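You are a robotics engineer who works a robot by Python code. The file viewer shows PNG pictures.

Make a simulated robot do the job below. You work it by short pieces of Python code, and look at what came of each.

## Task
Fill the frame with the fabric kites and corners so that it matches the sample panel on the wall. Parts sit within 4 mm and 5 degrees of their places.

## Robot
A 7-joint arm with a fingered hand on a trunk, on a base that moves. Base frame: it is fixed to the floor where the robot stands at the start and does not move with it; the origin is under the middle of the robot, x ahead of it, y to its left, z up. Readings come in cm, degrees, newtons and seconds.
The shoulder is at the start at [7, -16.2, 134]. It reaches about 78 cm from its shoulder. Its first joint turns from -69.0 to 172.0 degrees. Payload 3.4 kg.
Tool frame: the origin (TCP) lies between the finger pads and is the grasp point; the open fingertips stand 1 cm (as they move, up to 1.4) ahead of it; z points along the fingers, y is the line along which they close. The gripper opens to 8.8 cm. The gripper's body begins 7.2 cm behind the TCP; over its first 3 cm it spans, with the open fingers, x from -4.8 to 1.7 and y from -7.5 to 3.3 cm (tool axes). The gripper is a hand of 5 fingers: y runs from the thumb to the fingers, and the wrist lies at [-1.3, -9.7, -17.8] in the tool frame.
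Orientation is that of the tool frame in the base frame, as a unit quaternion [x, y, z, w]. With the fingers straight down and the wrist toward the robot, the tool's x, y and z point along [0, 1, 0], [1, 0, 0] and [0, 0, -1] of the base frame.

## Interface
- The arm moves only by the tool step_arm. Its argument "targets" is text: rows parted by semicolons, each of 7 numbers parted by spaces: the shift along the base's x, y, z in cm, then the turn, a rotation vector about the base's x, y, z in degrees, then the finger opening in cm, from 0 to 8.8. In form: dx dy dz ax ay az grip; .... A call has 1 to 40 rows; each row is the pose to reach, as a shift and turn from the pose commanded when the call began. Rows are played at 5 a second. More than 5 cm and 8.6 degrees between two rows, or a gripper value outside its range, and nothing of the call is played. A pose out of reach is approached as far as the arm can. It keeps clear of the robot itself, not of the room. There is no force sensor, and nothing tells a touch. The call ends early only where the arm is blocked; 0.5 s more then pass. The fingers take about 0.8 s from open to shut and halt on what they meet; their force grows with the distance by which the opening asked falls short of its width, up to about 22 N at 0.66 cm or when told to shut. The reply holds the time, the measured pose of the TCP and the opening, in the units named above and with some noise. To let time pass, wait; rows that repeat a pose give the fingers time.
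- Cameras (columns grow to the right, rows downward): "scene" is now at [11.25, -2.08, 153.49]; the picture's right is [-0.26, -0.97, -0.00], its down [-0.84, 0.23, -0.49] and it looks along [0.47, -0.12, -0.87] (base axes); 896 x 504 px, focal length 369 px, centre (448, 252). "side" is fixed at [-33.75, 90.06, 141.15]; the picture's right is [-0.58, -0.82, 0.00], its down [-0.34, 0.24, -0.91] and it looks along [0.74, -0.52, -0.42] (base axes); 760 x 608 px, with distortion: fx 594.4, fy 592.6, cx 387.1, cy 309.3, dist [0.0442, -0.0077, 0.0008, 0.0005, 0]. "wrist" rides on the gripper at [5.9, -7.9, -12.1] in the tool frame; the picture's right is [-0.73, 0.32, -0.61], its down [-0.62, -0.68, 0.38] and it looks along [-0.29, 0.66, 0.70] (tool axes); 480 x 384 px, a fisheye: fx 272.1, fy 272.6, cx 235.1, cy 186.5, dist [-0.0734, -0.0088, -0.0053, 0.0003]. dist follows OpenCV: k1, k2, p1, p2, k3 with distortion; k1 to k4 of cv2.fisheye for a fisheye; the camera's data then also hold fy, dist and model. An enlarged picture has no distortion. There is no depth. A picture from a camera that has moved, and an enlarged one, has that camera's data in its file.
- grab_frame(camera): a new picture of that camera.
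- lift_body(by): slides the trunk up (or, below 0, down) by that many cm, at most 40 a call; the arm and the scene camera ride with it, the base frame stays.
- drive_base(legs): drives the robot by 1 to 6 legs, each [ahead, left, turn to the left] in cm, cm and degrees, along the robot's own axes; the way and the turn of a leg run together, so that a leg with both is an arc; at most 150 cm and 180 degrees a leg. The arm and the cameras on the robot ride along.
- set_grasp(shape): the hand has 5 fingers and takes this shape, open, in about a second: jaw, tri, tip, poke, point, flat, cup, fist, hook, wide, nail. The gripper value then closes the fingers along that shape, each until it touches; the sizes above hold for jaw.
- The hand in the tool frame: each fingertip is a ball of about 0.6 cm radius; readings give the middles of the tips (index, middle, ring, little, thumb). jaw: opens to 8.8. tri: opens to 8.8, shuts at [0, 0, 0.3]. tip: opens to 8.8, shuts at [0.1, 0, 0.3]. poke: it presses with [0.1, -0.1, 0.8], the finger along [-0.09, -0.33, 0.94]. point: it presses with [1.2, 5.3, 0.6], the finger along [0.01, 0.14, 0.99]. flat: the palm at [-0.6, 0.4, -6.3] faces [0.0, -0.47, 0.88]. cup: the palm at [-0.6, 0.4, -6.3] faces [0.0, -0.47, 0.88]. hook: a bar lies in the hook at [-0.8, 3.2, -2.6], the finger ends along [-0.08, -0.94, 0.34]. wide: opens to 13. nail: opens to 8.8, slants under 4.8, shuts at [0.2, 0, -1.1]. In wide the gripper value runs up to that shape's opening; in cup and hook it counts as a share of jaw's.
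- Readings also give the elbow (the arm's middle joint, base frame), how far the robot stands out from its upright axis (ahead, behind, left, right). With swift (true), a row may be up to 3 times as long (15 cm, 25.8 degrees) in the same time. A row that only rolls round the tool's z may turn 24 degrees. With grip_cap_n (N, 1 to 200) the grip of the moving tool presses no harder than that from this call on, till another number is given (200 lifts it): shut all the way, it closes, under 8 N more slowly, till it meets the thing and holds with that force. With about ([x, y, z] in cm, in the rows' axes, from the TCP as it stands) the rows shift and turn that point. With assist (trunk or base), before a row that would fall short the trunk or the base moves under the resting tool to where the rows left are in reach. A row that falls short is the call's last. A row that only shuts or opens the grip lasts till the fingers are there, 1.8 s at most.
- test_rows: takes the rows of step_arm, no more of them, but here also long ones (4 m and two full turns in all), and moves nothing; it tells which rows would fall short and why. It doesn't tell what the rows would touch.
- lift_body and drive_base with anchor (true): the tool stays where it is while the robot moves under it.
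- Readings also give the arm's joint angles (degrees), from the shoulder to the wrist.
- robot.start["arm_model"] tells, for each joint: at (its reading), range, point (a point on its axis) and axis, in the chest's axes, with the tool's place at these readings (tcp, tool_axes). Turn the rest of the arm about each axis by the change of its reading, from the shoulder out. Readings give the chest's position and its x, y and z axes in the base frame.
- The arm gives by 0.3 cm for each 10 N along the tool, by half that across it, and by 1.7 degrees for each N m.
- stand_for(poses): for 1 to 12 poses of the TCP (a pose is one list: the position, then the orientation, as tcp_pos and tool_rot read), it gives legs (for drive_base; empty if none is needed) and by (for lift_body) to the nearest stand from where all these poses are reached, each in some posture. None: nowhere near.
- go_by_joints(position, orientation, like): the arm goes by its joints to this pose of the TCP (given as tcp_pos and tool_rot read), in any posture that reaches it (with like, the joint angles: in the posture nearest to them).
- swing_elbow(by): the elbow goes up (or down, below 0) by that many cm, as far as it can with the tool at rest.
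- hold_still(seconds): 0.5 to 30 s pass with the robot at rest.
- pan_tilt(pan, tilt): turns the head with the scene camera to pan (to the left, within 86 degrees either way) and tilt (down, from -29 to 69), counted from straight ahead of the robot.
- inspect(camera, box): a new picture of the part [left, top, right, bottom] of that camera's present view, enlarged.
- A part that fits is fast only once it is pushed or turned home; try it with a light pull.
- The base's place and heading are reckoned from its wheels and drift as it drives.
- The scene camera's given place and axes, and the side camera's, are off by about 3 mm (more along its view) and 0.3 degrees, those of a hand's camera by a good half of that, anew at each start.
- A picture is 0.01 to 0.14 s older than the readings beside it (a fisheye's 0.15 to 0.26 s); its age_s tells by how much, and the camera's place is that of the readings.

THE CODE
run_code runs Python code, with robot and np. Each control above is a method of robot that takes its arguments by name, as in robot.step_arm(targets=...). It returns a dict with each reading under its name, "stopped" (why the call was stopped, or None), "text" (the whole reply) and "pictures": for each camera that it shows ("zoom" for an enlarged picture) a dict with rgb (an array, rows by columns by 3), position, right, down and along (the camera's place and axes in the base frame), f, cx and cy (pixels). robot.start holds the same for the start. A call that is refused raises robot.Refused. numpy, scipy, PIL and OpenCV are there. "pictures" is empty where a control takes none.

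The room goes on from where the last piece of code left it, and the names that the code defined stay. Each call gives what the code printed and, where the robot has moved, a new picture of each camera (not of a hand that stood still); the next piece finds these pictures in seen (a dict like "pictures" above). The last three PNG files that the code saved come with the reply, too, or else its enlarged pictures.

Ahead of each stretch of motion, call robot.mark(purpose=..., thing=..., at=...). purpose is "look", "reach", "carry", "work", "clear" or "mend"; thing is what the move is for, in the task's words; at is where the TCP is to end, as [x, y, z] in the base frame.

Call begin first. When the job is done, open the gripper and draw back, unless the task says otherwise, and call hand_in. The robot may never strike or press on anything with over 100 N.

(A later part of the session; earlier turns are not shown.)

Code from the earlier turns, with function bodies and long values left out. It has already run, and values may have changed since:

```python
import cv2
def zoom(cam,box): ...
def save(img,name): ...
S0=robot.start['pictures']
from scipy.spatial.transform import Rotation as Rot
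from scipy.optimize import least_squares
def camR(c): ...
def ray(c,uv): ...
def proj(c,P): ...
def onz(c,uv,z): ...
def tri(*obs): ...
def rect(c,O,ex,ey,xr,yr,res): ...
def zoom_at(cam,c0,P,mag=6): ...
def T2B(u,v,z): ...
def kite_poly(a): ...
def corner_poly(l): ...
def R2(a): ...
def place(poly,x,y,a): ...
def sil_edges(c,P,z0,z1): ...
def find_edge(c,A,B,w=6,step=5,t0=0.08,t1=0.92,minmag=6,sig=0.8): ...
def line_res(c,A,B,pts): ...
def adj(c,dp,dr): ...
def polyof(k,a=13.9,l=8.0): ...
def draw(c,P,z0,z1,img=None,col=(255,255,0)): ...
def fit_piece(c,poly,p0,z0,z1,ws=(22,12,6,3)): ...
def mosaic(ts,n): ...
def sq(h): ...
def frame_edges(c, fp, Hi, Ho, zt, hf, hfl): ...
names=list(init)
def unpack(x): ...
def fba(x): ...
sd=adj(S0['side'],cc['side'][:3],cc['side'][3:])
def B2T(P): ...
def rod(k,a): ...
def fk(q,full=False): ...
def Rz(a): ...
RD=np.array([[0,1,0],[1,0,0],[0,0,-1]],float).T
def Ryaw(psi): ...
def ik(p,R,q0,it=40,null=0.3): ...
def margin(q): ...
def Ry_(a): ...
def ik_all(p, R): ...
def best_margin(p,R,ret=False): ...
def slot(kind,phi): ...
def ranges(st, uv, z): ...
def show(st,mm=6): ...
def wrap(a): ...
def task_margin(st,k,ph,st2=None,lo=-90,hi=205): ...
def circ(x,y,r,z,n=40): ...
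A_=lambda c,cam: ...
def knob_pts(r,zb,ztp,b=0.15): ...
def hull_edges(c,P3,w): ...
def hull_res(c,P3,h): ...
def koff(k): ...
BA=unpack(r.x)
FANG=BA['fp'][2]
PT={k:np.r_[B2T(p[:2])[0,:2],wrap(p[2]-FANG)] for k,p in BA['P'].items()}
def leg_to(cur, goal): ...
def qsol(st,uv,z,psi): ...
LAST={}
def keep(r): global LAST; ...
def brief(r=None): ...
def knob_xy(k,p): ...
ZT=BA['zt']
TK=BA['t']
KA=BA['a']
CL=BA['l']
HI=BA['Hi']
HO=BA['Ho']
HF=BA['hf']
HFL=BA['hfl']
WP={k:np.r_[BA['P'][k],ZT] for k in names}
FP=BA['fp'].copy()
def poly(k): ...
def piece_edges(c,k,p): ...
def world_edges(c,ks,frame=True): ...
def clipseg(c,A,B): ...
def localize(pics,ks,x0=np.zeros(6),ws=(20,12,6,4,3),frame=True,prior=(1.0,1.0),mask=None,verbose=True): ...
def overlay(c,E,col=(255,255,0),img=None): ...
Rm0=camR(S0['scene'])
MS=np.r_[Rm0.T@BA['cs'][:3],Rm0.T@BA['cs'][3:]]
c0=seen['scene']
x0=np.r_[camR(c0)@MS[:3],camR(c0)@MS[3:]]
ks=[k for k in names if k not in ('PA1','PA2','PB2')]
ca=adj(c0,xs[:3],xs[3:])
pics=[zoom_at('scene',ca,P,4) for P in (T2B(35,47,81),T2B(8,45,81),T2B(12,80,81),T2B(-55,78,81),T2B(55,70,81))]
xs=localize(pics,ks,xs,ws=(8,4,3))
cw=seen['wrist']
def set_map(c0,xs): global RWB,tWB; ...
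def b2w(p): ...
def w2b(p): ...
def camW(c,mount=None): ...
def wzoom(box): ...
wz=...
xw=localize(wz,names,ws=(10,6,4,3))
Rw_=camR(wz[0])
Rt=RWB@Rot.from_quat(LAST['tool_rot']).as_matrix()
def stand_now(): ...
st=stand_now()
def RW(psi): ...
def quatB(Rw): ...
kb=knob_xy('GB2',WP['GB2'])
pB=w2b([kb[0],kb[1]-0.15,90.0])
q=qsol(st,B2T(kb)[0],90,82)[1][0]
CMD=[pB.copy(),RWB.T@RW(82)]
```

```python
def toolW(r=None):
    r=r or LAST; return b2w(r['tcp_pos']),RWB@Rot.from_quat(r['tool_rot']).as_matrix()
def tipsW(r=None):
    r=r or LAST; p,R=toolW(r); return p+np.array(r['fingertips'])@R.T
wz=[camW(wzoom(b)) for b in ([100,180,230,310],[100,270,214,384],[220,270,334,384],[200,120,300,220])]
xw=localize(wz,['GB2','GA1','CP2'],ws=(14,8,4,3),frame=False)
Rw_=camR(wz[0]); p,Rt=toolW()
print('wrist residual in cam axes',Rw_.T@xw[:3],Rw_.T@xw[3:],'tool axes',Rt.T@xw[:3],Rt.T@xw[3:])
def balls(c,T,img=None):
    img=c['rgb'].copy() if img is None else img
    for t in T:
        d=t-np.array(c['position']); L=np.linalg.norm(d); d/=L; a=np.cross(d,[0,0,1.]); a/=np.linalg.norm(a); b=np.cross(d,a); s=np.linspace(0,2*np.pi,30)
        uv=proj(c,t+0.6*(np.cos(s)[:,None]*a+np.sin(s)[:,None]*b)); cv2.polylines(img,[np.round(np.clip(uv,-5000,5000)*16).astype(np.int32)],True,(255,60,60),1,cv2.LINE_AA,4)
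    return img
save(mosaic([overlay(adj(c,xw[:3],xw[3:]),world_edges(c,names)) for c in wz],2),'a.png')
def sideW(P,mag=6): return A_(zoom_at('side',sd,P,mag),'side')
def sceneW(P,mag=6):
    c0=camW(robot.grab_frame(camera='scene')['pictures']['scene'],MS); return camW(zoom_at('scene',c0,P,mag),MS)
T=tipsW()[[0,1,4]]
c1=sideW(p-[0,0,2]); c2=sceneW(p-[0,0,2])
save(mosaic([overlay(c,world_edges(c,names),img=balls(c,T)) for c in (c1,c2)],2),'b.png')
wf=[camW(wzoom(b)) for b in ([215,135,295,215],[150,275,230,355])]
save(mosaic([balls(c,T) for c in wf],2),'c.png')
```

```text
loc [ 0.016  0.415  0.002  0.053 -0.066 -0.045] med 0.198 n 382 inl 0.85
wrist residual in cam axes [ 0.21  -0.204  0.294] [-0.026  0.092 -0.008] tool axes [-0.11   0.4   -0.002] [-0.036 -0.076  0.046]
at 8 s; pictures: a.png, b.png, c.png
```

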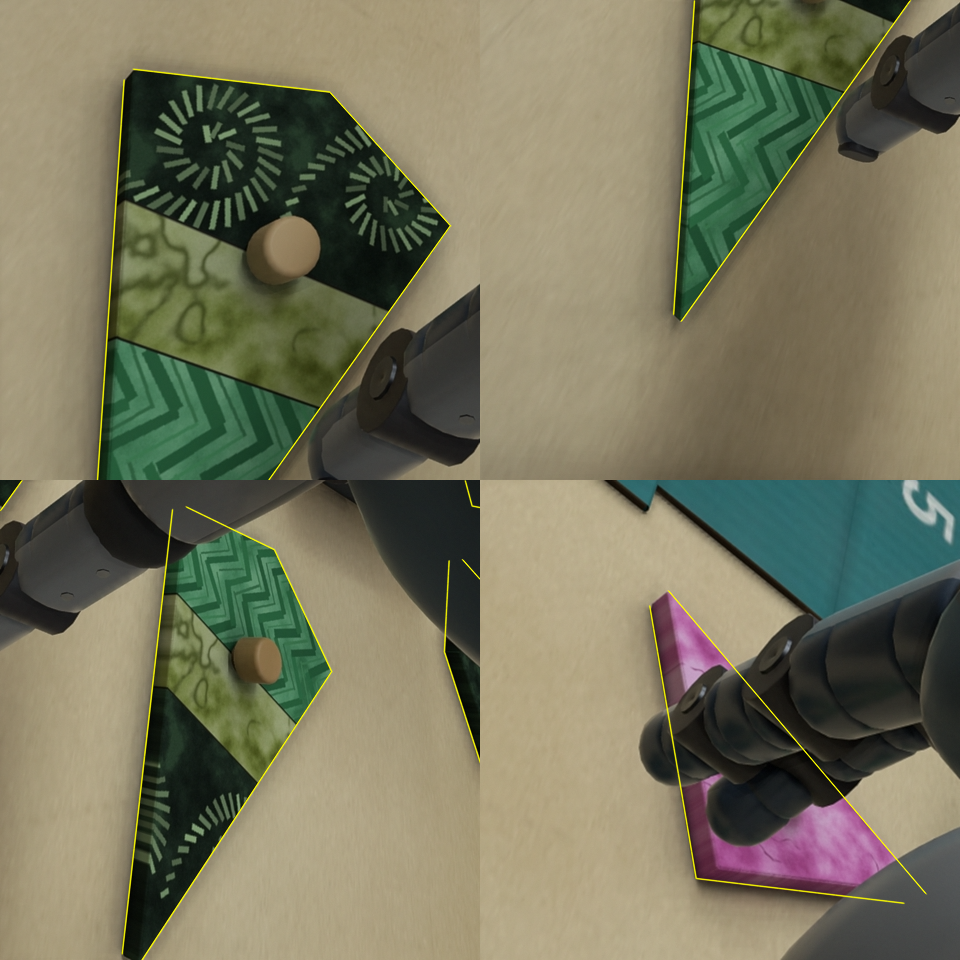

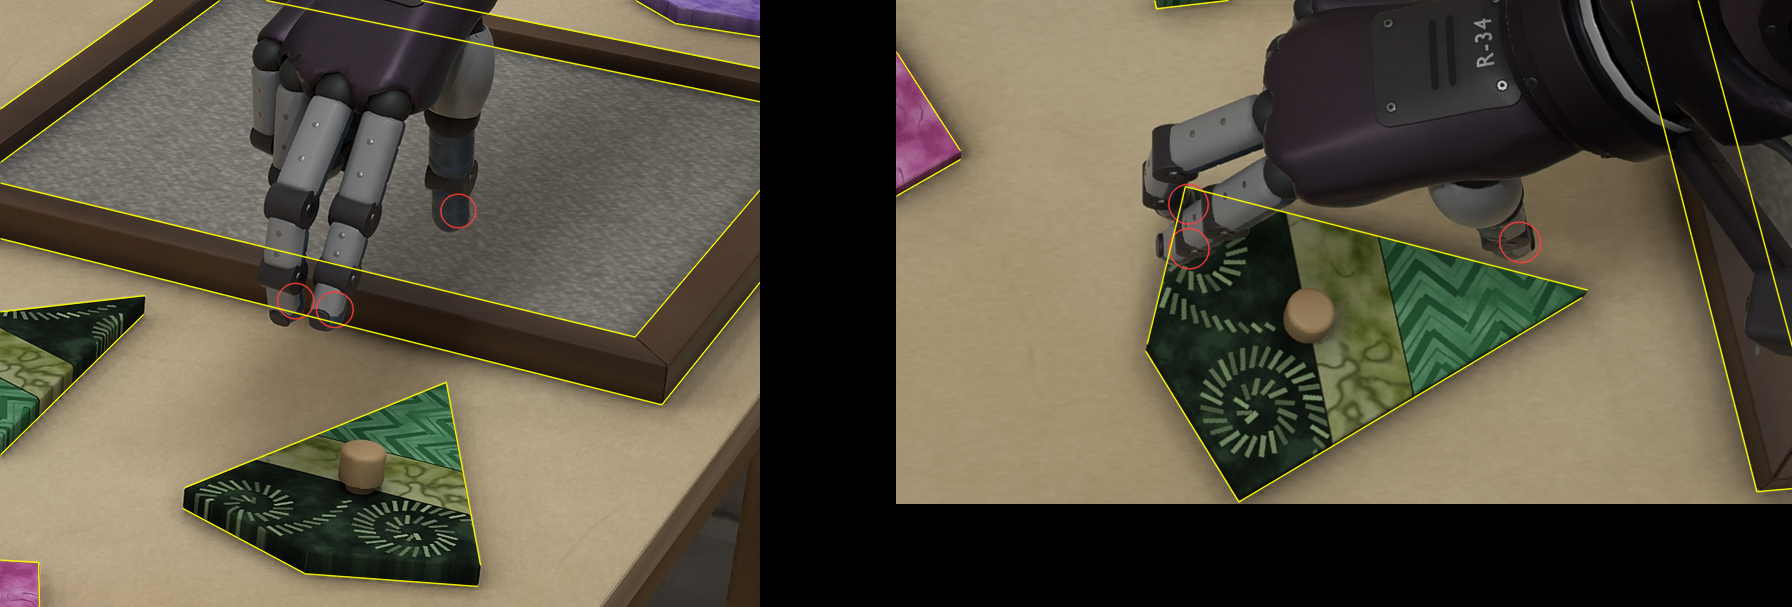

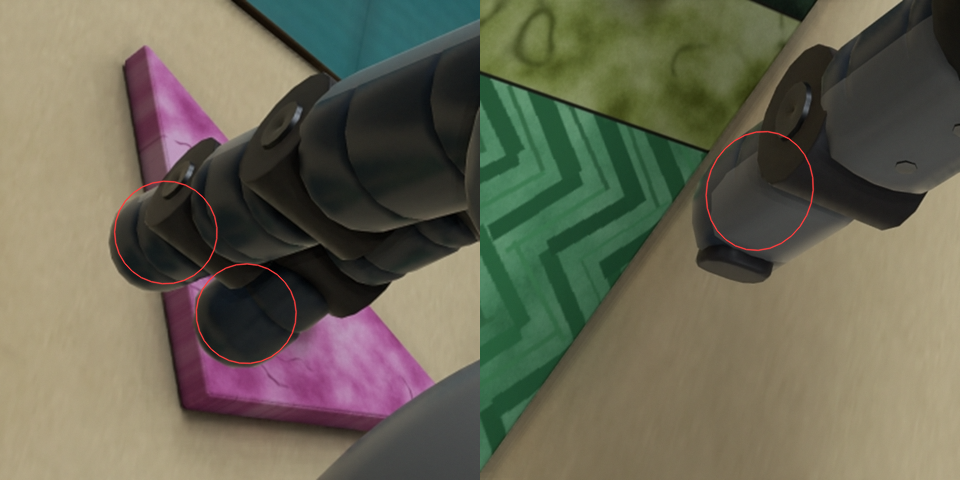

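```python
dmap=np.array([-0.01,0.39,0]); tWB=tWB+dmap; MS[:3]-=(RWB@camR(seen['scene'])).T@dmap
GRIP=8.8
def rows_from(P,RV,G,vmax=4.0,wmax=7.5,acc=3,minrows=2):
    # P,RV,G: dense samples of shift, rotation vector (deg), grip; resample with eased speed
    Rr=Rot.from_rotvec(np.radians(RV)); dth=np.degrees((Rr[1:]*Rr[:-1].inv()).magnitude())
    vm=np.broadcast_to(vmax,len(P))[1:]
    ds=np.maximum(np.maximum(np.linalg.norm(np.diff(P,axis=0),axis=1)/vm,dth/wmax),np.abs(np.diff(G))/2.5)+1e-9
    s=np.r_[0,np.cumsum(ds)]; L=s[-1]; n=minrows
    while True:
        k=np.arange(n); v=np.minimum(1,np.minimum((k+1)/acc,(n-k)/(acc+0.5)))
        if v.sum()>=L: break
        n+=1
    t=np.cumsum(v)/v.sum()*L
    return np.column_stack([np.interp(t,s,X) for X in (*P.T,*RV.T,G)])
def txt(rows): return '; '.join(' '.join('%.3f'%x for x in r) for r in rows)
def sstep(x): x=np.clip(x,0,1); return x*x*(3-2*x)
def run_rows(rows,**kw):
    global GRIP
    r=keep(robot.step_arm(targets=txt(rows),**kw)); GRIP=float(rows[-1][6])
    CMD[0]=CMD[0]+rows[-1][:3]; CMD[1]=Rot.from_rotvec(np.radians(rows[-1][3:6])).as_matrix()@CMD[1]
    return r
def cmd_err():
    return np.array(LAST['tcp_pos'])-CMD[0],np.degrees((Rot.from_quat(LAST['tool_rot'])*Rot.from_matrix(CMD[1]).inv()).as_rotvec())
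def descend_rows(dW,rvW,g,vmax=2.5,early=0.55):
    s=np.linspace(0,1,101); d=RWB.T@dW; rv=RWB.T@rvW; e=sstep(s/early)
    P=np.c_[e*d[0],e*d[1],s*d[2]]
    return rows_from(P,e[:,None]*rv,GRIP+(g-GRIP)*np.clip(s/0.8,0,1),vmax=vmax)
def rvec(Ra,Rb): return np.degrees(Rot.from_matrix(Ra@Rb.T).as_rotvec())
p,Rt=toolW(); p=p+[0.026,0.025,0]
goal=np.r_[kb,82.4]-RW(82)@[0,0.08,0]
rows=descend_rows(goal-p,rvec(RW(82),Rt),3.2); print(rows)
run_rows(rows); brief(); print(cmd_err(),toolW()[0]-goal)
p,Rt=toolW(); T=tipsW()[[0,1,4]]; print(T)
c1=sideW(p); c2=sceneW(p); wf=camW(wzoom([160,175,280,295]))
def crop(im,c,P,h=150,f=2):
    m=proj(c,P)[0].astype(int); im=np.pad(im,((h,h),(h,h),(0,0))); return cv2.resize(im[m[1]:m[1]+2*h,m[0]:m[0]+2*h],None,fx=f,fy=f,interpolation=cv2.INTER_CUBIC)
save(mosaic([crop(balls(c1,T),c1,p),crop(balls(c2,T),c2,p),balls(wf,T)],3),'a.png')
```

```text
[[-0.008 -0.017 -0.677  0.006  0.017  0.007  8.171]
 [-0.052 -0.115 -2.028  0.041  0.117  0.045  6.917]
 [-0.108 -0.238 -4.055  0.085  0.241  0.092  5.035]
 [-0.108 -0.239 -5.798  0.086  0.241  0.092  3.418]
 [-0.108 -0.239 -6.959  0.086  0.241  0.092  3.2  ]
 [-0.108 -0.239 -7.54   0.086  0.241  0.092  3.2  ]]
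t 9.7 | tcp_pos [39.28, 1.86, 82.39] | tool_rot [-0.122, 0.993, 0.001, -0.001] | grip_width 2.9 | fingertips [[0.71, 1.9, 0.26], [-0.64, 1.98, 0.29], [-2.07, -0.62, -4.62], [-3.1, -0.73, -5.32], [0.03, -1.89, 0.23]] | joint angles [44.4, 60.3, -107.3, 98.6, 90.6, -7.9, -51.8] | elbow [41.88, -23.29, 120.74] | robot x, y, heading [3.99, 2.01, 32.5] | chest position [4.11, 1.46, 134.05] | stands out [35.5, 26.1, 26.1, 48.9] | 
(array([ 0.033,  0.104, -0.07 ]), array([ 0.014, -0.114, -0.185])) [-0.105  0.185 -0.01 ]
[[38.25   3.406 82.135]
 [39.546  3.791 82.103]
 [39.776 -0.13  82.156]]
at 10 s; pictures: scene, wrist, side, a.png
```

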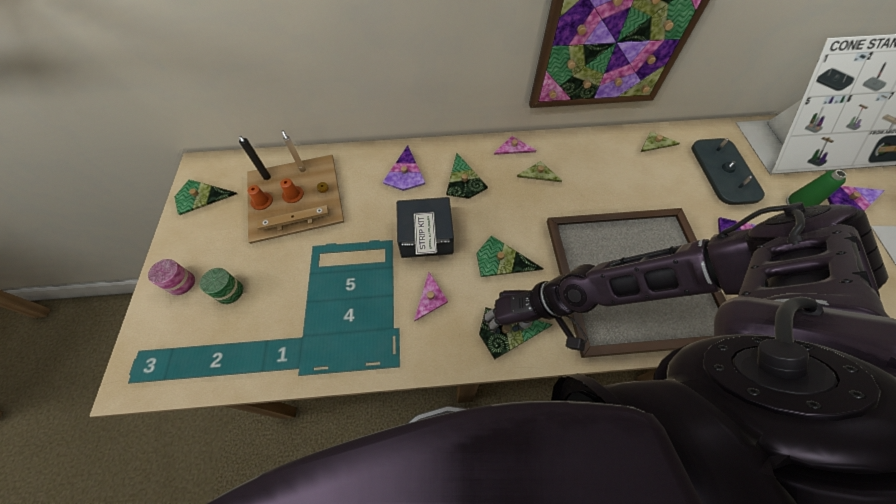

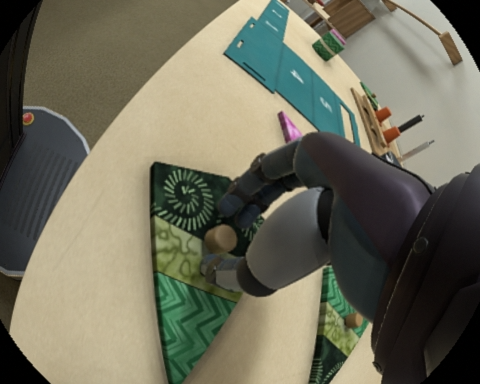

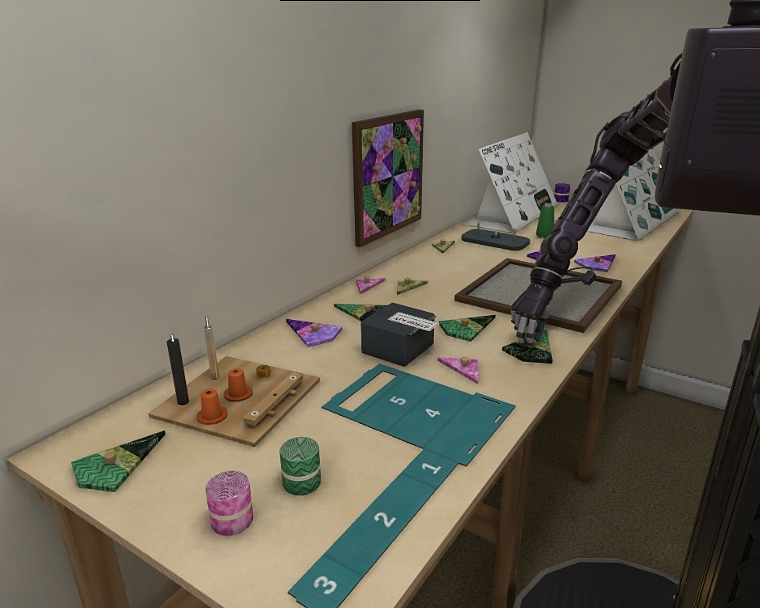

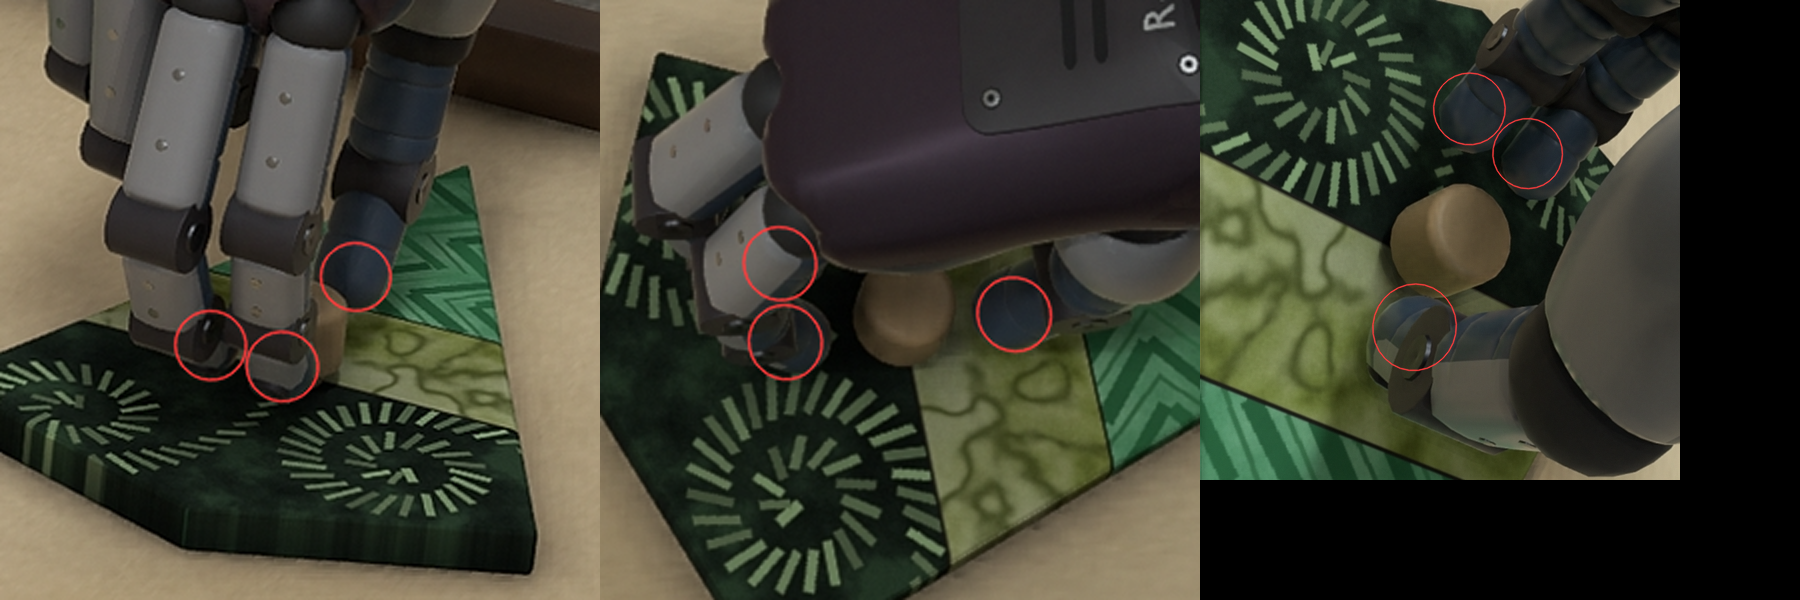

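```python
def tool_true(x):
    # tool pose from the located hand camera
    cw=camW(WREF); ca=adj(cw,x[:3],x[3:]); Rc=camR(ca)
    Rt=Rc@RTC.T; return np.array(ca['position'])-Rt@PTC,Rt
PTC=np.array([5.9,-7.9,-12.1])
_c=robot.grab_frame(camera='wrist'); WREF=_c['pictures']['wrist']; print(_c['text'])
Rtb=Rot.from_quat(LAST['tool_rot']).as_matrix()
print(Rtb.T@(WREF['position']-np.array(LAST['tcp_pos'])),'\n',Rtb.T@camR(WREF))
S=robot.start; Rs_=Rot.from_quat(S['tool_rot']).as_matrix(); print(Rs_.T@(S0['wrist']['position']-np.array(S['tcp_pos'])),'\n',Rs_.T@camR(S0['wrist']))
PTC=(Rtb.T@(WREF['position']-np.array(LAST['tcp_pos']))+Rs_.T@(S0['wrist']['position']-np.array(S['tcp_pos'])))/2
RTC=Rot.from_matrix([Rtb.T@camR(WREF),Rs_.T@camR(S0['wrist'])]).mean().as_matrix()
wz=[camW(wzoom(b)) for b in ([135,145,245,255],[140,274,250,384],[280,274,390,384])]
xw=localize(wz,['GB2','GA1'],ws=(14,8,4,3),frame=False)
p,Rt=tool_true(xw); print(p,'knob in tool',Rt.T@(np.r_[kb,ZT+1.8]-p),rvec(RW(82),Rt))
goal=np.r_[kb,82.08]-RW(82)@[0,0.08,0]
d=RWB.T@(goal-p); print(d)
rows=np.array([[*d*0.7,0,0,0,2.7],[*d,0,0,0,2.3],[*d,0,0,0,0.0]])
run_rows(rows,grip_cap_n=10); brief(); print(cmd_err())
```

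```text
taken
[  5.777  -8.091 -12.018] 
 [[-0.726 -0.624 -0.289]
 [ 0.322 -0.68   0.659]
 [-0.608  0.385  0.694]]
[  5.806  -7.674 -12.074] 
 [[-0.726 -0.623 -0.291]
 [ 0.322 -0.682  0.657]
 [-0.608  0.383  0.696]]
loc [-0.105  0.043  0.046 -0.086 -0.123  0.014] med 0.146 n 275 inl 0.91
[39.338  1.558 82.409] knob in tool [-0.133  0.021  0.637] [-0.072 -0.042  0.024]
[ 0.142 -0.024 -0.329]
t 11.9 | tcp_pos [39.47, 1.76, 82.14] | tool_rot [-0.122, 0.993, 0.001, 0.0] | grip_width 0.58 | fingertips [[0.8, 1.0, 0.39], [-0.72, 0.86, 0.27], [-2.05, -0.63, -5.12], [-3.0, -0.69, -5.48], [0.04, -1.2, 0.32]] | joint angles [43.1, 60.1, -105.9, 97.5, 94.5, -8.2, -56.3] | elbow [41.83, -23.32, 120.46] | robot x, y, heading [3.99, 2.01, 32.5] | chest position [4.1, 1.45, 134.05] | stands out [35.6, 26.1, 26.1, 48.7] | 
(array([0.081, 0.028, 0.009]), array([ 0.028, -0.227, -0.185]))
at 12 s; pictures: scene, wrist, side, 093_zoom.png, 094_zoom.png, 095_zoom.png
```

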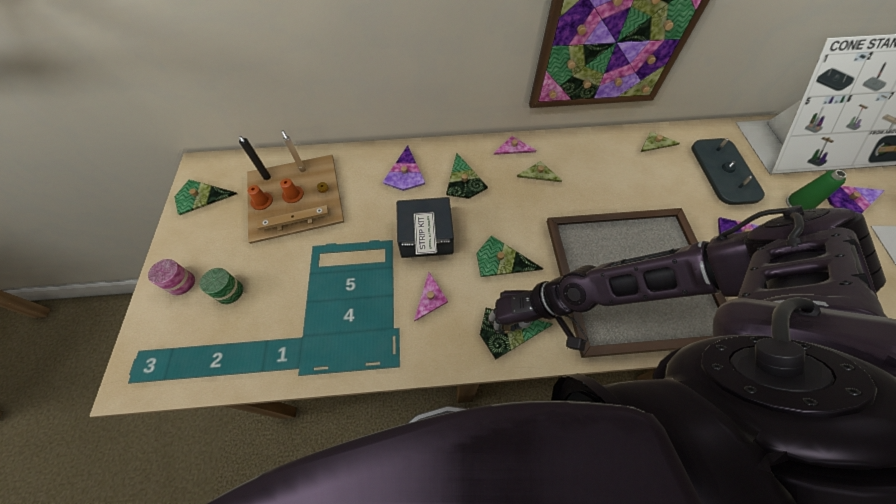

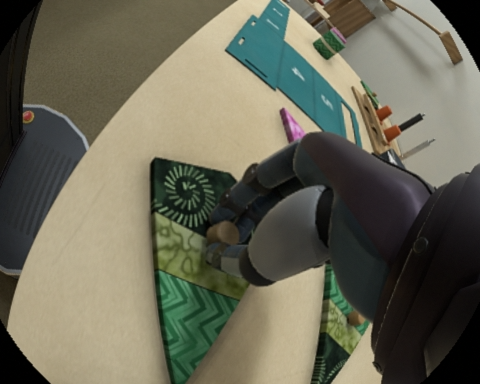

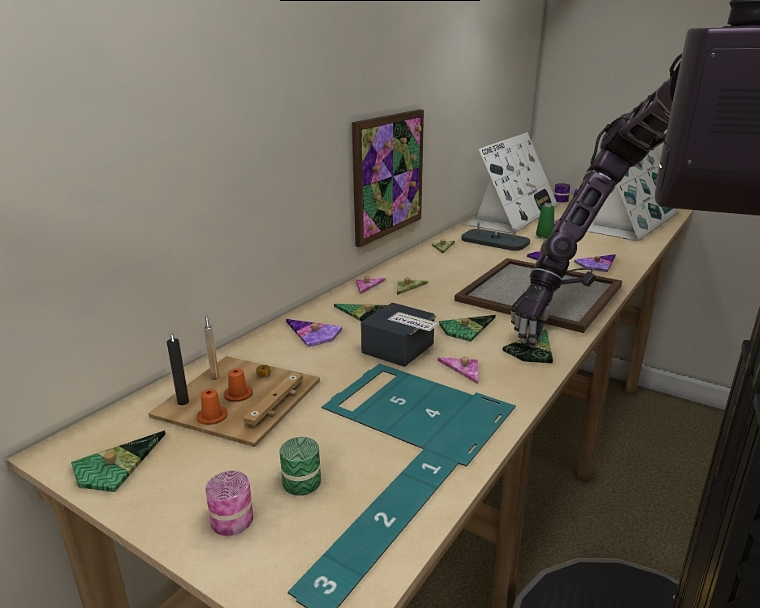

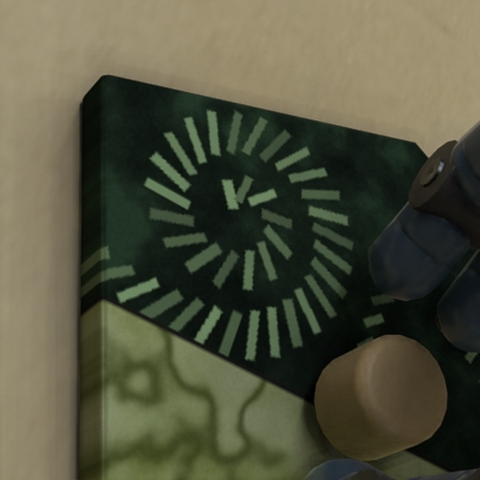

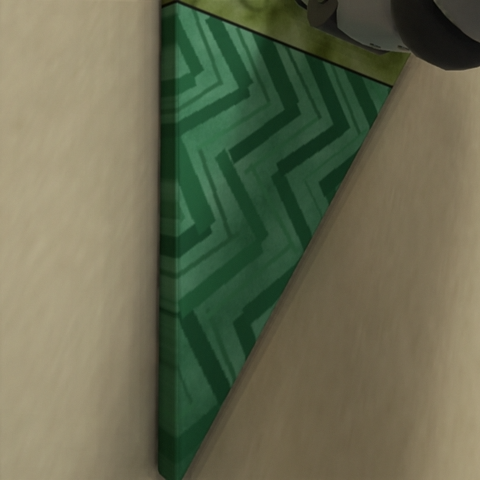

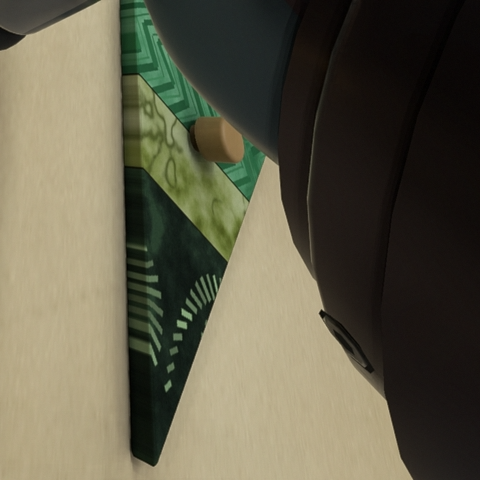

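```python
PTC=np.array([5.9,-7.9,-12.1])
def toolcam(c):
    c2=dict(c); c2['position']=PTC.copy(); c2['right'],c2['down'],c2['along']=RTC.T; return c2
g0=[toolcam(wzoom(b)) for b in ([135,145,245,255],[140,274,250,384],[185,195,265,275])]
def slotW(k,phi):
    s=slot(k,phi); return np.r_[T2B(s[0],s[1],0)[:2],s[2]+FANG]
sw=slotW('GB',67.5)
robot.mark(purpose='carry',thing='green kite with the black end',at=[float(x) for x in w2b([*knob_xy('GB2',sw),82.85])])
run_rows(np.array([[0,0,z,0,0,0,0] for z in (0.4,1.2,2.5,4,5)])); brief()
g1=[toolcam(wzoom(b)) for b in ([135,145,245,255],[140,274,250,384],[185,195,265,275])]
save(mosaic([c['rgb'] for c in g0+g1],3),'a.png')
c1=sideW(toolW()[0]); save(c1['rgb'],'b.png')
```

```text
t 13.3 | tcp_pos [39.43, 1.86, 87.14] | tool_rot [-0.122, 0.993, 0.0, 0.0] | grip_width 0.8 | fingertips [[0.8, 1.0, 0.39], [-0.72, 0.86, 0.27], [-2.11, -0.44, -5.52], [-3.05, -0.5, -5.89], [-0.01, -1.27, 0.17]] | joint angles [47.1, 66.8, -104.1, 108.8, 75.5, -13.9, -35.8] | elbow [41.74, -25.56, 123.62] | robot x, y, heading [3.99, 2.01, 32.5] | chest position [4.1, 1.44, 134.05] | stands out [35.6, 26.1, 26.1, 50.6] |
at 13 s; pictures: scene, wrist, side, a.png, b.png
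```

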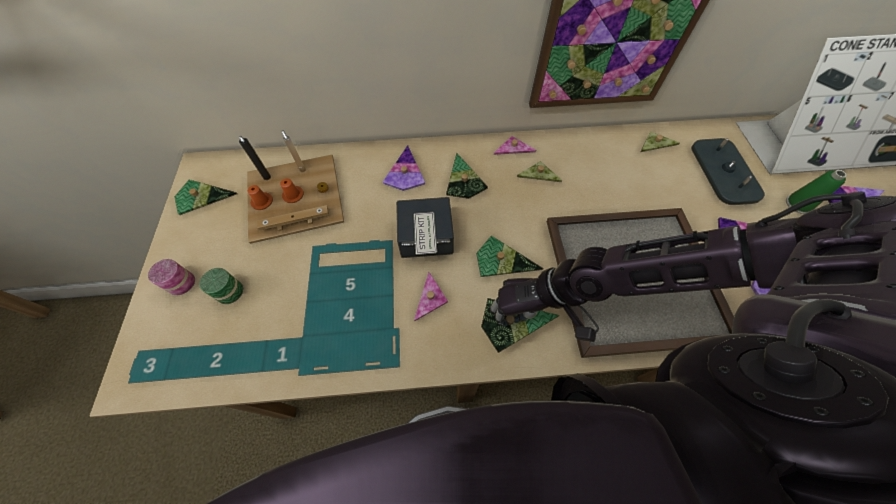

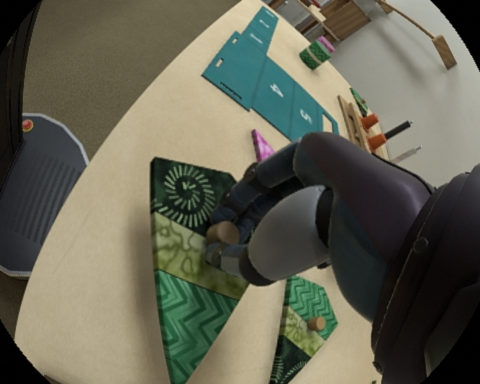

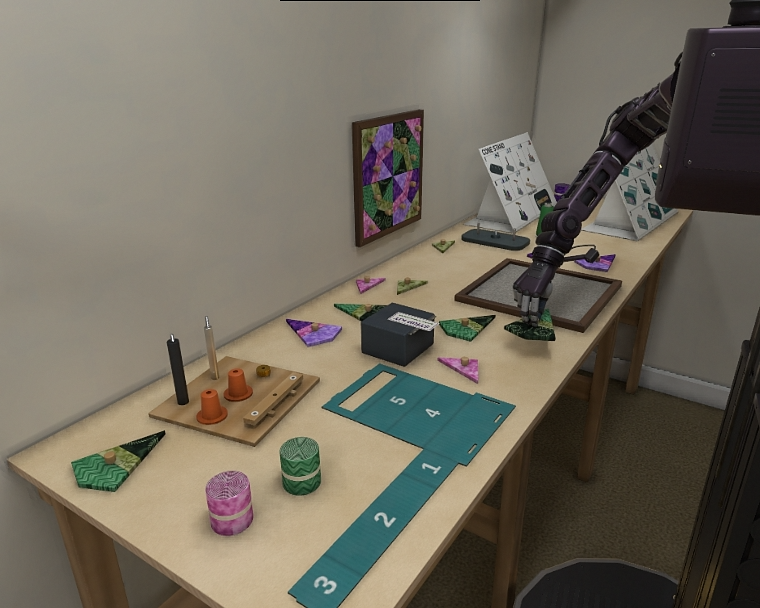

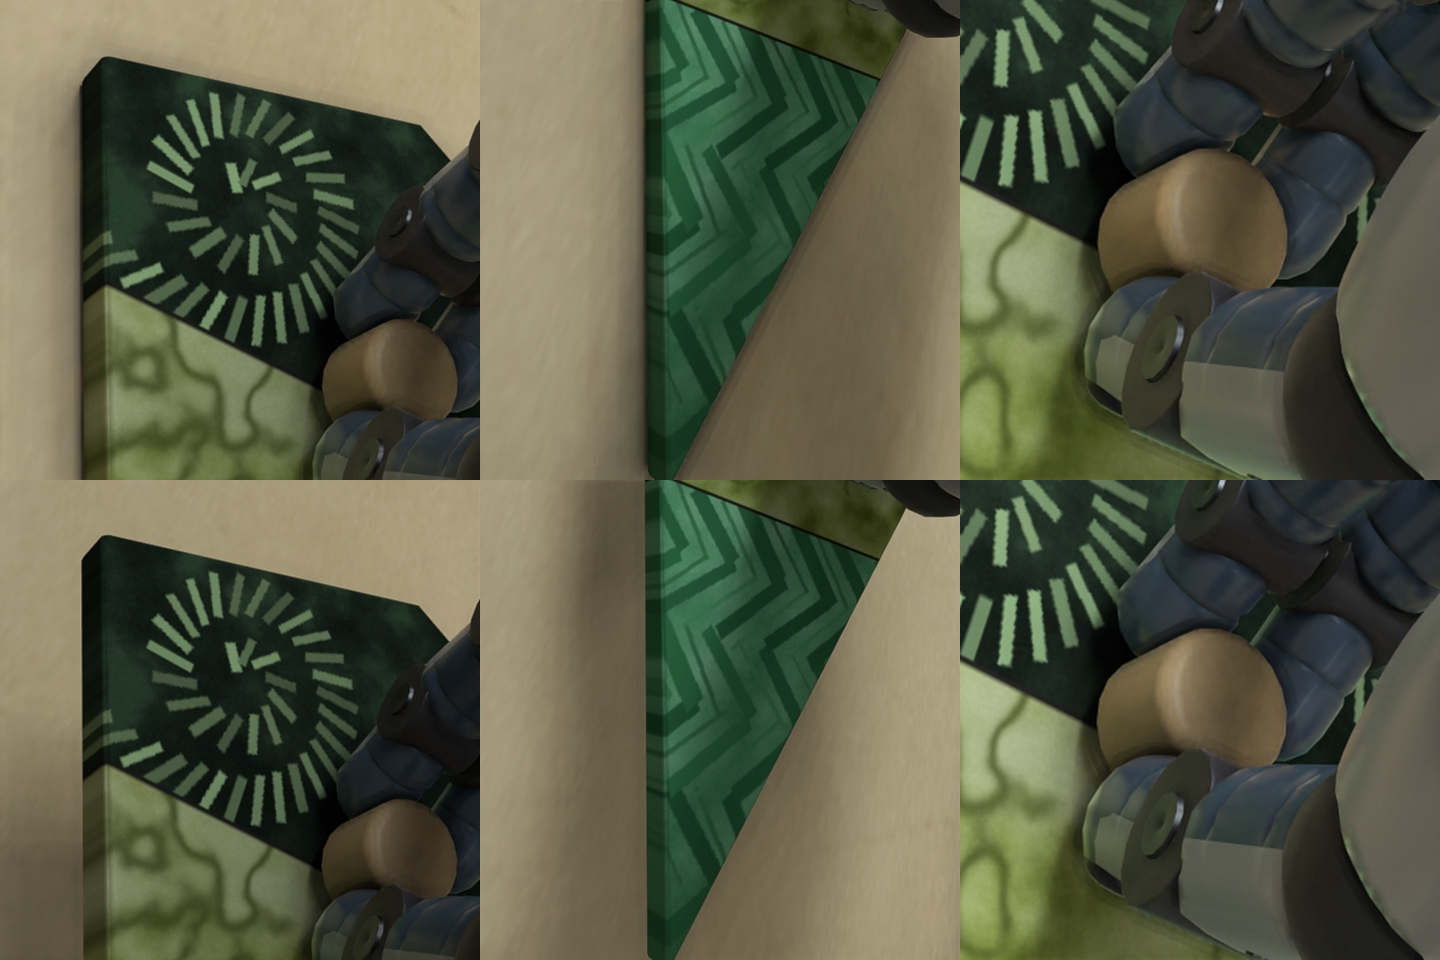

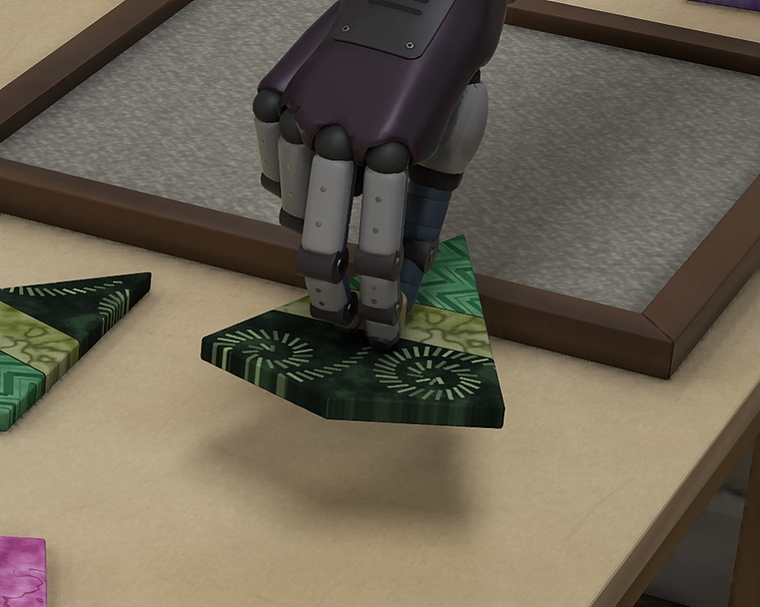

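```python
from matplotlib.path import Path as MPath
```

```text
Traceback (most recent call last):
  File "code26", line 2, in <module>
    from matplotlib.path import Path as MPath
ModuleNotFoundError: No module named 'matplotlib'
at 13 s; pictures: none, as the robot has not moved
```

```python
FISH={k:S0['wrist'][k] for k in ('f','fy','cx','cy','dist','model')}
def hcam(c):   # hand camera in the flipped tool frame H (x along tool y, z up)
    c2=dict(c); c2['position']=RD@PTC; c2['right'],c2['down'],c2['along']=(RD@RTC).T; return c2
FH=hcam(FISH)
HM_closed=np.zeros((384,480),np.uint8)
cv2.fillPoly(HM_closed,[np.array([(202,232),(206,218),(218,198),(226,180),(243,161),(260,149),(296,134),(314,127),(342,132),(440,178),(480,150),(480,384),(380,384),(366,352),(368,322),(342,304),(327,270),(300,278),(272,290),(243,287),(234,276),(212,271),(201,259),(203,246)])],1)
HM_open=HM_closed.copy(); cv2.fillPoly(HM_open,[np.array([(212,215),(214,196),(228,176),(245,157),(262,150),(262,300),(240,298),(205,288),(196,270),(200,240)])],1)
def fish_uv(c,pts):
    d=ray(c,pts)@camR(c); return proj(FH,FH['position']+d@camR(FH).T*20)
def mk_mask(M):
    def m(c,pts):
        uv=np.round(fish_uv(c,pts)).astype(int); ok=(uv[:,0]>=0)&(uv[:,0]<480)&(uv[:,1]>=0)&(uv[:,1]<384)
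        return ok&(M[uv[:,1].clip(0,383),uv[:,0].clip(0,479)]==0)
    return m
def pose6(h):   # x,y,ang,zbottom,rx,ry -> R,t
    return Rot.from_rotvec(np.radians([h[4],h[5],0])).as_matrix()@Rz(h[2]),np.array([h[0],h[1],h[3]])
def edges6(c,k,R,t):
    P=poly(k); o=R.T@(np.array(c['position'])-t)
    return [[R@np.r_[P[i],TK*top]+t,R@np.r_[P[(i+1)%len(P)],TK*top]+t] for i,top in sil_edges({'position':o},P,0,0)]
def tiles_for(uv,size=110,maxn=6):
    uv=uv[(uv[:,0]>2)&(uv[:,0]<478)&(uv[:,1]>2)&(uv[:,1]<382)]; boxes=[]
    while len(uv)>3 and len(boxes)<maxn:
        best=None
        for l in range(0,480-size+1,10):
            inx=(uv[:,0]>l+4)&(uv[:,0]<l+size-4)
            if not inx.any(): continue
            for t in list(range(0,384-size,10))+[384-size]:
                m=inx&(uv[:,1]>t+4)&(uv[:,1]<t+size-4)
                if best is None or m.sum()>best[0]: best=(m.sum(),[l,t,l+size,t+size],m)
        if best is None or best[0]<4: break
        boxes.append(best[1]); uv=uv[~best[2]]
    return boxes
def vis_uv(cf,E,M,step=0.25):
    P=np.vstack([np.linspace(A,B,max(3,int(np.linalg.norm(np.array(A)-B)/step))) for A,B in E]); uv=proj(cf,P); i=np.round(uv).astype(int)
    ok=(i[:,0]>=0)&(i[:,0]<480)&(i[:,1]>=0)&(i[:,1]<384); ok&=M[i[:,1].clip(0,383),i[:,0].clip(0,479)]==0
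    return uv[ok]
def fit_inhand(k,h0,pics=None,ws=(20,10,5,3),tilt_sd=0.3,z_sd=0.1,x_start=None):
    h0=np.array(h0,float); h=h0.copy() if x_start is None else np.array(x_start,float)
    if pics is None: pics=[hcam(wzoom(b)) for b in tiles_for(vis_uv(FH,edges6(FH,k,*pose6(h)),HM_closed))]
    mk=mk_mask(HM_closed)
    for w in ws:
        obs=[]
        for c in pics:
            for i,(A,B) in enumerate(edges6(c,k,*pose6(h))):
                pts=find_edge(c,A,B,w=w,step=6,t0=0.04,t1=0.96,minmag=3)
                if len(pts): pts=pts[mk(c,pts)]
                if len(pts)>2: obs.append((c,i,pts))
        def f(y):
            E=edges6(FH,k,*pose6(y))
            return np.concatenate([line_res(c,*E[i],pts) for c,i,pts in obs])
        def g(y,fs):
            r=f(y); r=np.sign(r)*fs*np.sqrt(np.log1p((r/fs)**2)) if w<20 else r/np.sqrt(1+abs(r)/3)
            return np.r_[r,(y[4:6]-h0[4:6])/tilt_sd*3,(y[3]-h0[3])/z_sd*3,(y[:2]-h0[:2])/1.0]
        h=least_squares(g,h,args=(max(.6,w/5),),max_nfev=30).x
    r=f(h); print('in hand',h,'med',round(np.median(abs(r)),2),'n',len(r),'inl',round((abs(r)<1).mean(),2),'per edge',{i:sum(len(p) for c,j,p in obs if j==i) for i in range(len(poly(k)))})
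    return h,pics
def h_nominal(k,psi,ztool=82.12):
    a=wrap(WP[k][2]-(FANG+90+psi)); return np.r_[-R2(a)@koff(k),a,WP[k][3]-ztool,0,0]
h0=h_nominal('GB2',82); print(h0)
hA,_=fit_inhand('GB2',h0,pics=[hcam(c) for c in g0[:2]])
hB,pics=fit_inhand('GB2',h0)
hC,_=fit_inhand('GB2',h0,pics=pics,tilt_sd=5,z_sd=2)
save(mosaic([overlay(c,edges6(c,'GB2',*pose6(hB))) for c in pics],3),'a.png')
im=seen['wrist']['rgb'].copy(); im[HM_closed>0]//=2; save(cv2.resize(im,None,fx=2,fy=2),'b.png')
RK=9.62; RC=16.33; ZFL=ZT+HFL
def tool_for(k,h,target,zb):
    # tool pose (world) that lays the held piece flat at target x,y,ang with its underside at zb
    Rp,tp=pose6(h); RH=Rz(target[2])@Rp.T; return np.r_[target[:2],zb]-RH@tp,RH@RD
def carry_rows(pW,RWt,ztop,g,turn=None,vmax=4.2,lift_first=True,wmax=7.8):
    p0=CMD[0]; p1=w2b(pW); R1=RWB.T@RWt; d=p1-p0
    dR=R1@CMD[1].T; yaw=np.degrees(np.arctan2(dR[1,0],dR[0,0]))
    if turn is not None: yaw+=360*round((turn-yaw)/360)
    rest=Rot.from_matrix(dR@Rz(-yaw)).as_rotvec()
    up=max(ztop-p0[2],0); dn=max(p0[2]+up-p1[2],0)
    L=max(np.linalg.norm(d[:2]),abs(yaw)/wmax*vmax,1e-3); a=up*0.75*lift_first; b=dn*0.75; tot=a+L+b
    s=np.linspace(0,tot,400); x=np.clip((s-a)/L,0,1); ra=min(0.3,4/L)
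    v=np.minimum(1,np.minimum(x/ra,(1-x)/ra)); e=np.cumsum(v)/max(v.sum(),1e-9)
    z=up*np.sin(np.clip(s/max(up*1.4,1e-3),0,1)*np.pi/2)-dn*(1-np.sin(np.clip((tot-s)/max(dn*1.4,1e-3),0,1)*np.pi/2))
    if p1[2]>p0[2]+up: z=z+e*(p1[2]-p0[2]-up)
    P=np.c_[e*d[0],e*d[1],z]
    RV=np.degrees((Rot.from_rotvec(e[:,None]*rest)*Rot.from_rotvec(np.radians(e*yaw)[:,None]*[0,0,1.])).as_rotvec())
    G=GRIP+(g-GRIP)*e
    return rows_from(P,RV,G,vmax=vmax,wmax=wmax)
pT,RT_=tool_for('GB2',hB,slotW('GB',67.5),ZT+HF+0.6)
rows=carry_rows(pT,RT_,87.3,0); print(rows.round(1)); print(robot.test_rows(targets=txt(rows))['text'])
```

```text
[  -0.389   -0.07  -169.789   -2.148    0.       0.   ]
in hand [  -0.341    0.038 -169.073   -2.006    0.035    0.   ] med 0.13 n 254 inl 0.97 per edge {0: 72, 1: 0, 2: 51, 3: 131}
in hand [  -0.287    0.019 -169.032   -2.049    0.16     0.176] med 0.1 n 324 inl 1.0 per edge {0: 73, 1: 0, 2: 49, 3: 202}
in hand [  -0.298    0.025 -168.99    -2.056    0.677    0.37 ] med 0.05 n 327 inl 1.0 per edge {0: 73, 1: 0, 2: 49, 3: 205}
[[   0.6   -0.5    0.2   -0.     0.    -2.3    0. ]
 [   1.9   -1.6    0.2   -0.     0.    -7.4    0. ]
 [   3.9   -3.2    0.2   -0.    -0.   -15.1    0. ]
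 [   5.9   -4.8    0.2   -0.1   -0.   -22.8    0. ]
 [   7.9   -6.5    0.2   -0.1   -0.   -30.5    0. ]
 [  10.    -8.1    0.2   -0.1   -0.   -38.2    0. ]
 [  12.    -9.7    0.2   -0.1   -0.   -45.9    0. ]
 [  14.   -11.4    0.2   -0.2   -0.1  -53.6    0. ]
 [  16.   -13.     0.2   -0.2   -0.1  -61.3    0. ]
 [  18.   -14.6    0.2   -0.2   -0.1  -69.     0. ]
 [  20.   -16.3    0.2   -0.2   -0.1  -76.7    0. ]
 [  22.   -17.9    0.2   -0.2   -0.2  -84.4    0. ]
 [  24.   -19.5    0.2   -0.3   -0.2  -92.1    0. ]
 [  26.   -21.2    0.2   -0.3   -0.3  -99.8    0. ]
 [  28.   -22.8    0.2   -0.3   -0.3 -107.5    0. ]
 [  29.7  -24.2    0.2   -0.3   -0.3 -114.1    0. ]
 [  30.1  -24.5   -1.7   -0.3   -0.4 -115.6    0. ]
 [  30.1  -24.5   -2.9   -0.3   -0.4 -115.6    0. ]]
every row is in reach
fingertips at the last pose, as now bent (base frame): [[70.6, -22.2, 83.9], [70.2, -23.6, 84.0], [68.7, -24.7, 89.8], [68.4, -25.7, 90.2], [68.3, -22.5, 84.1]]
at 13 s; pictures: scene, wrist, side, a.png, b.png
```

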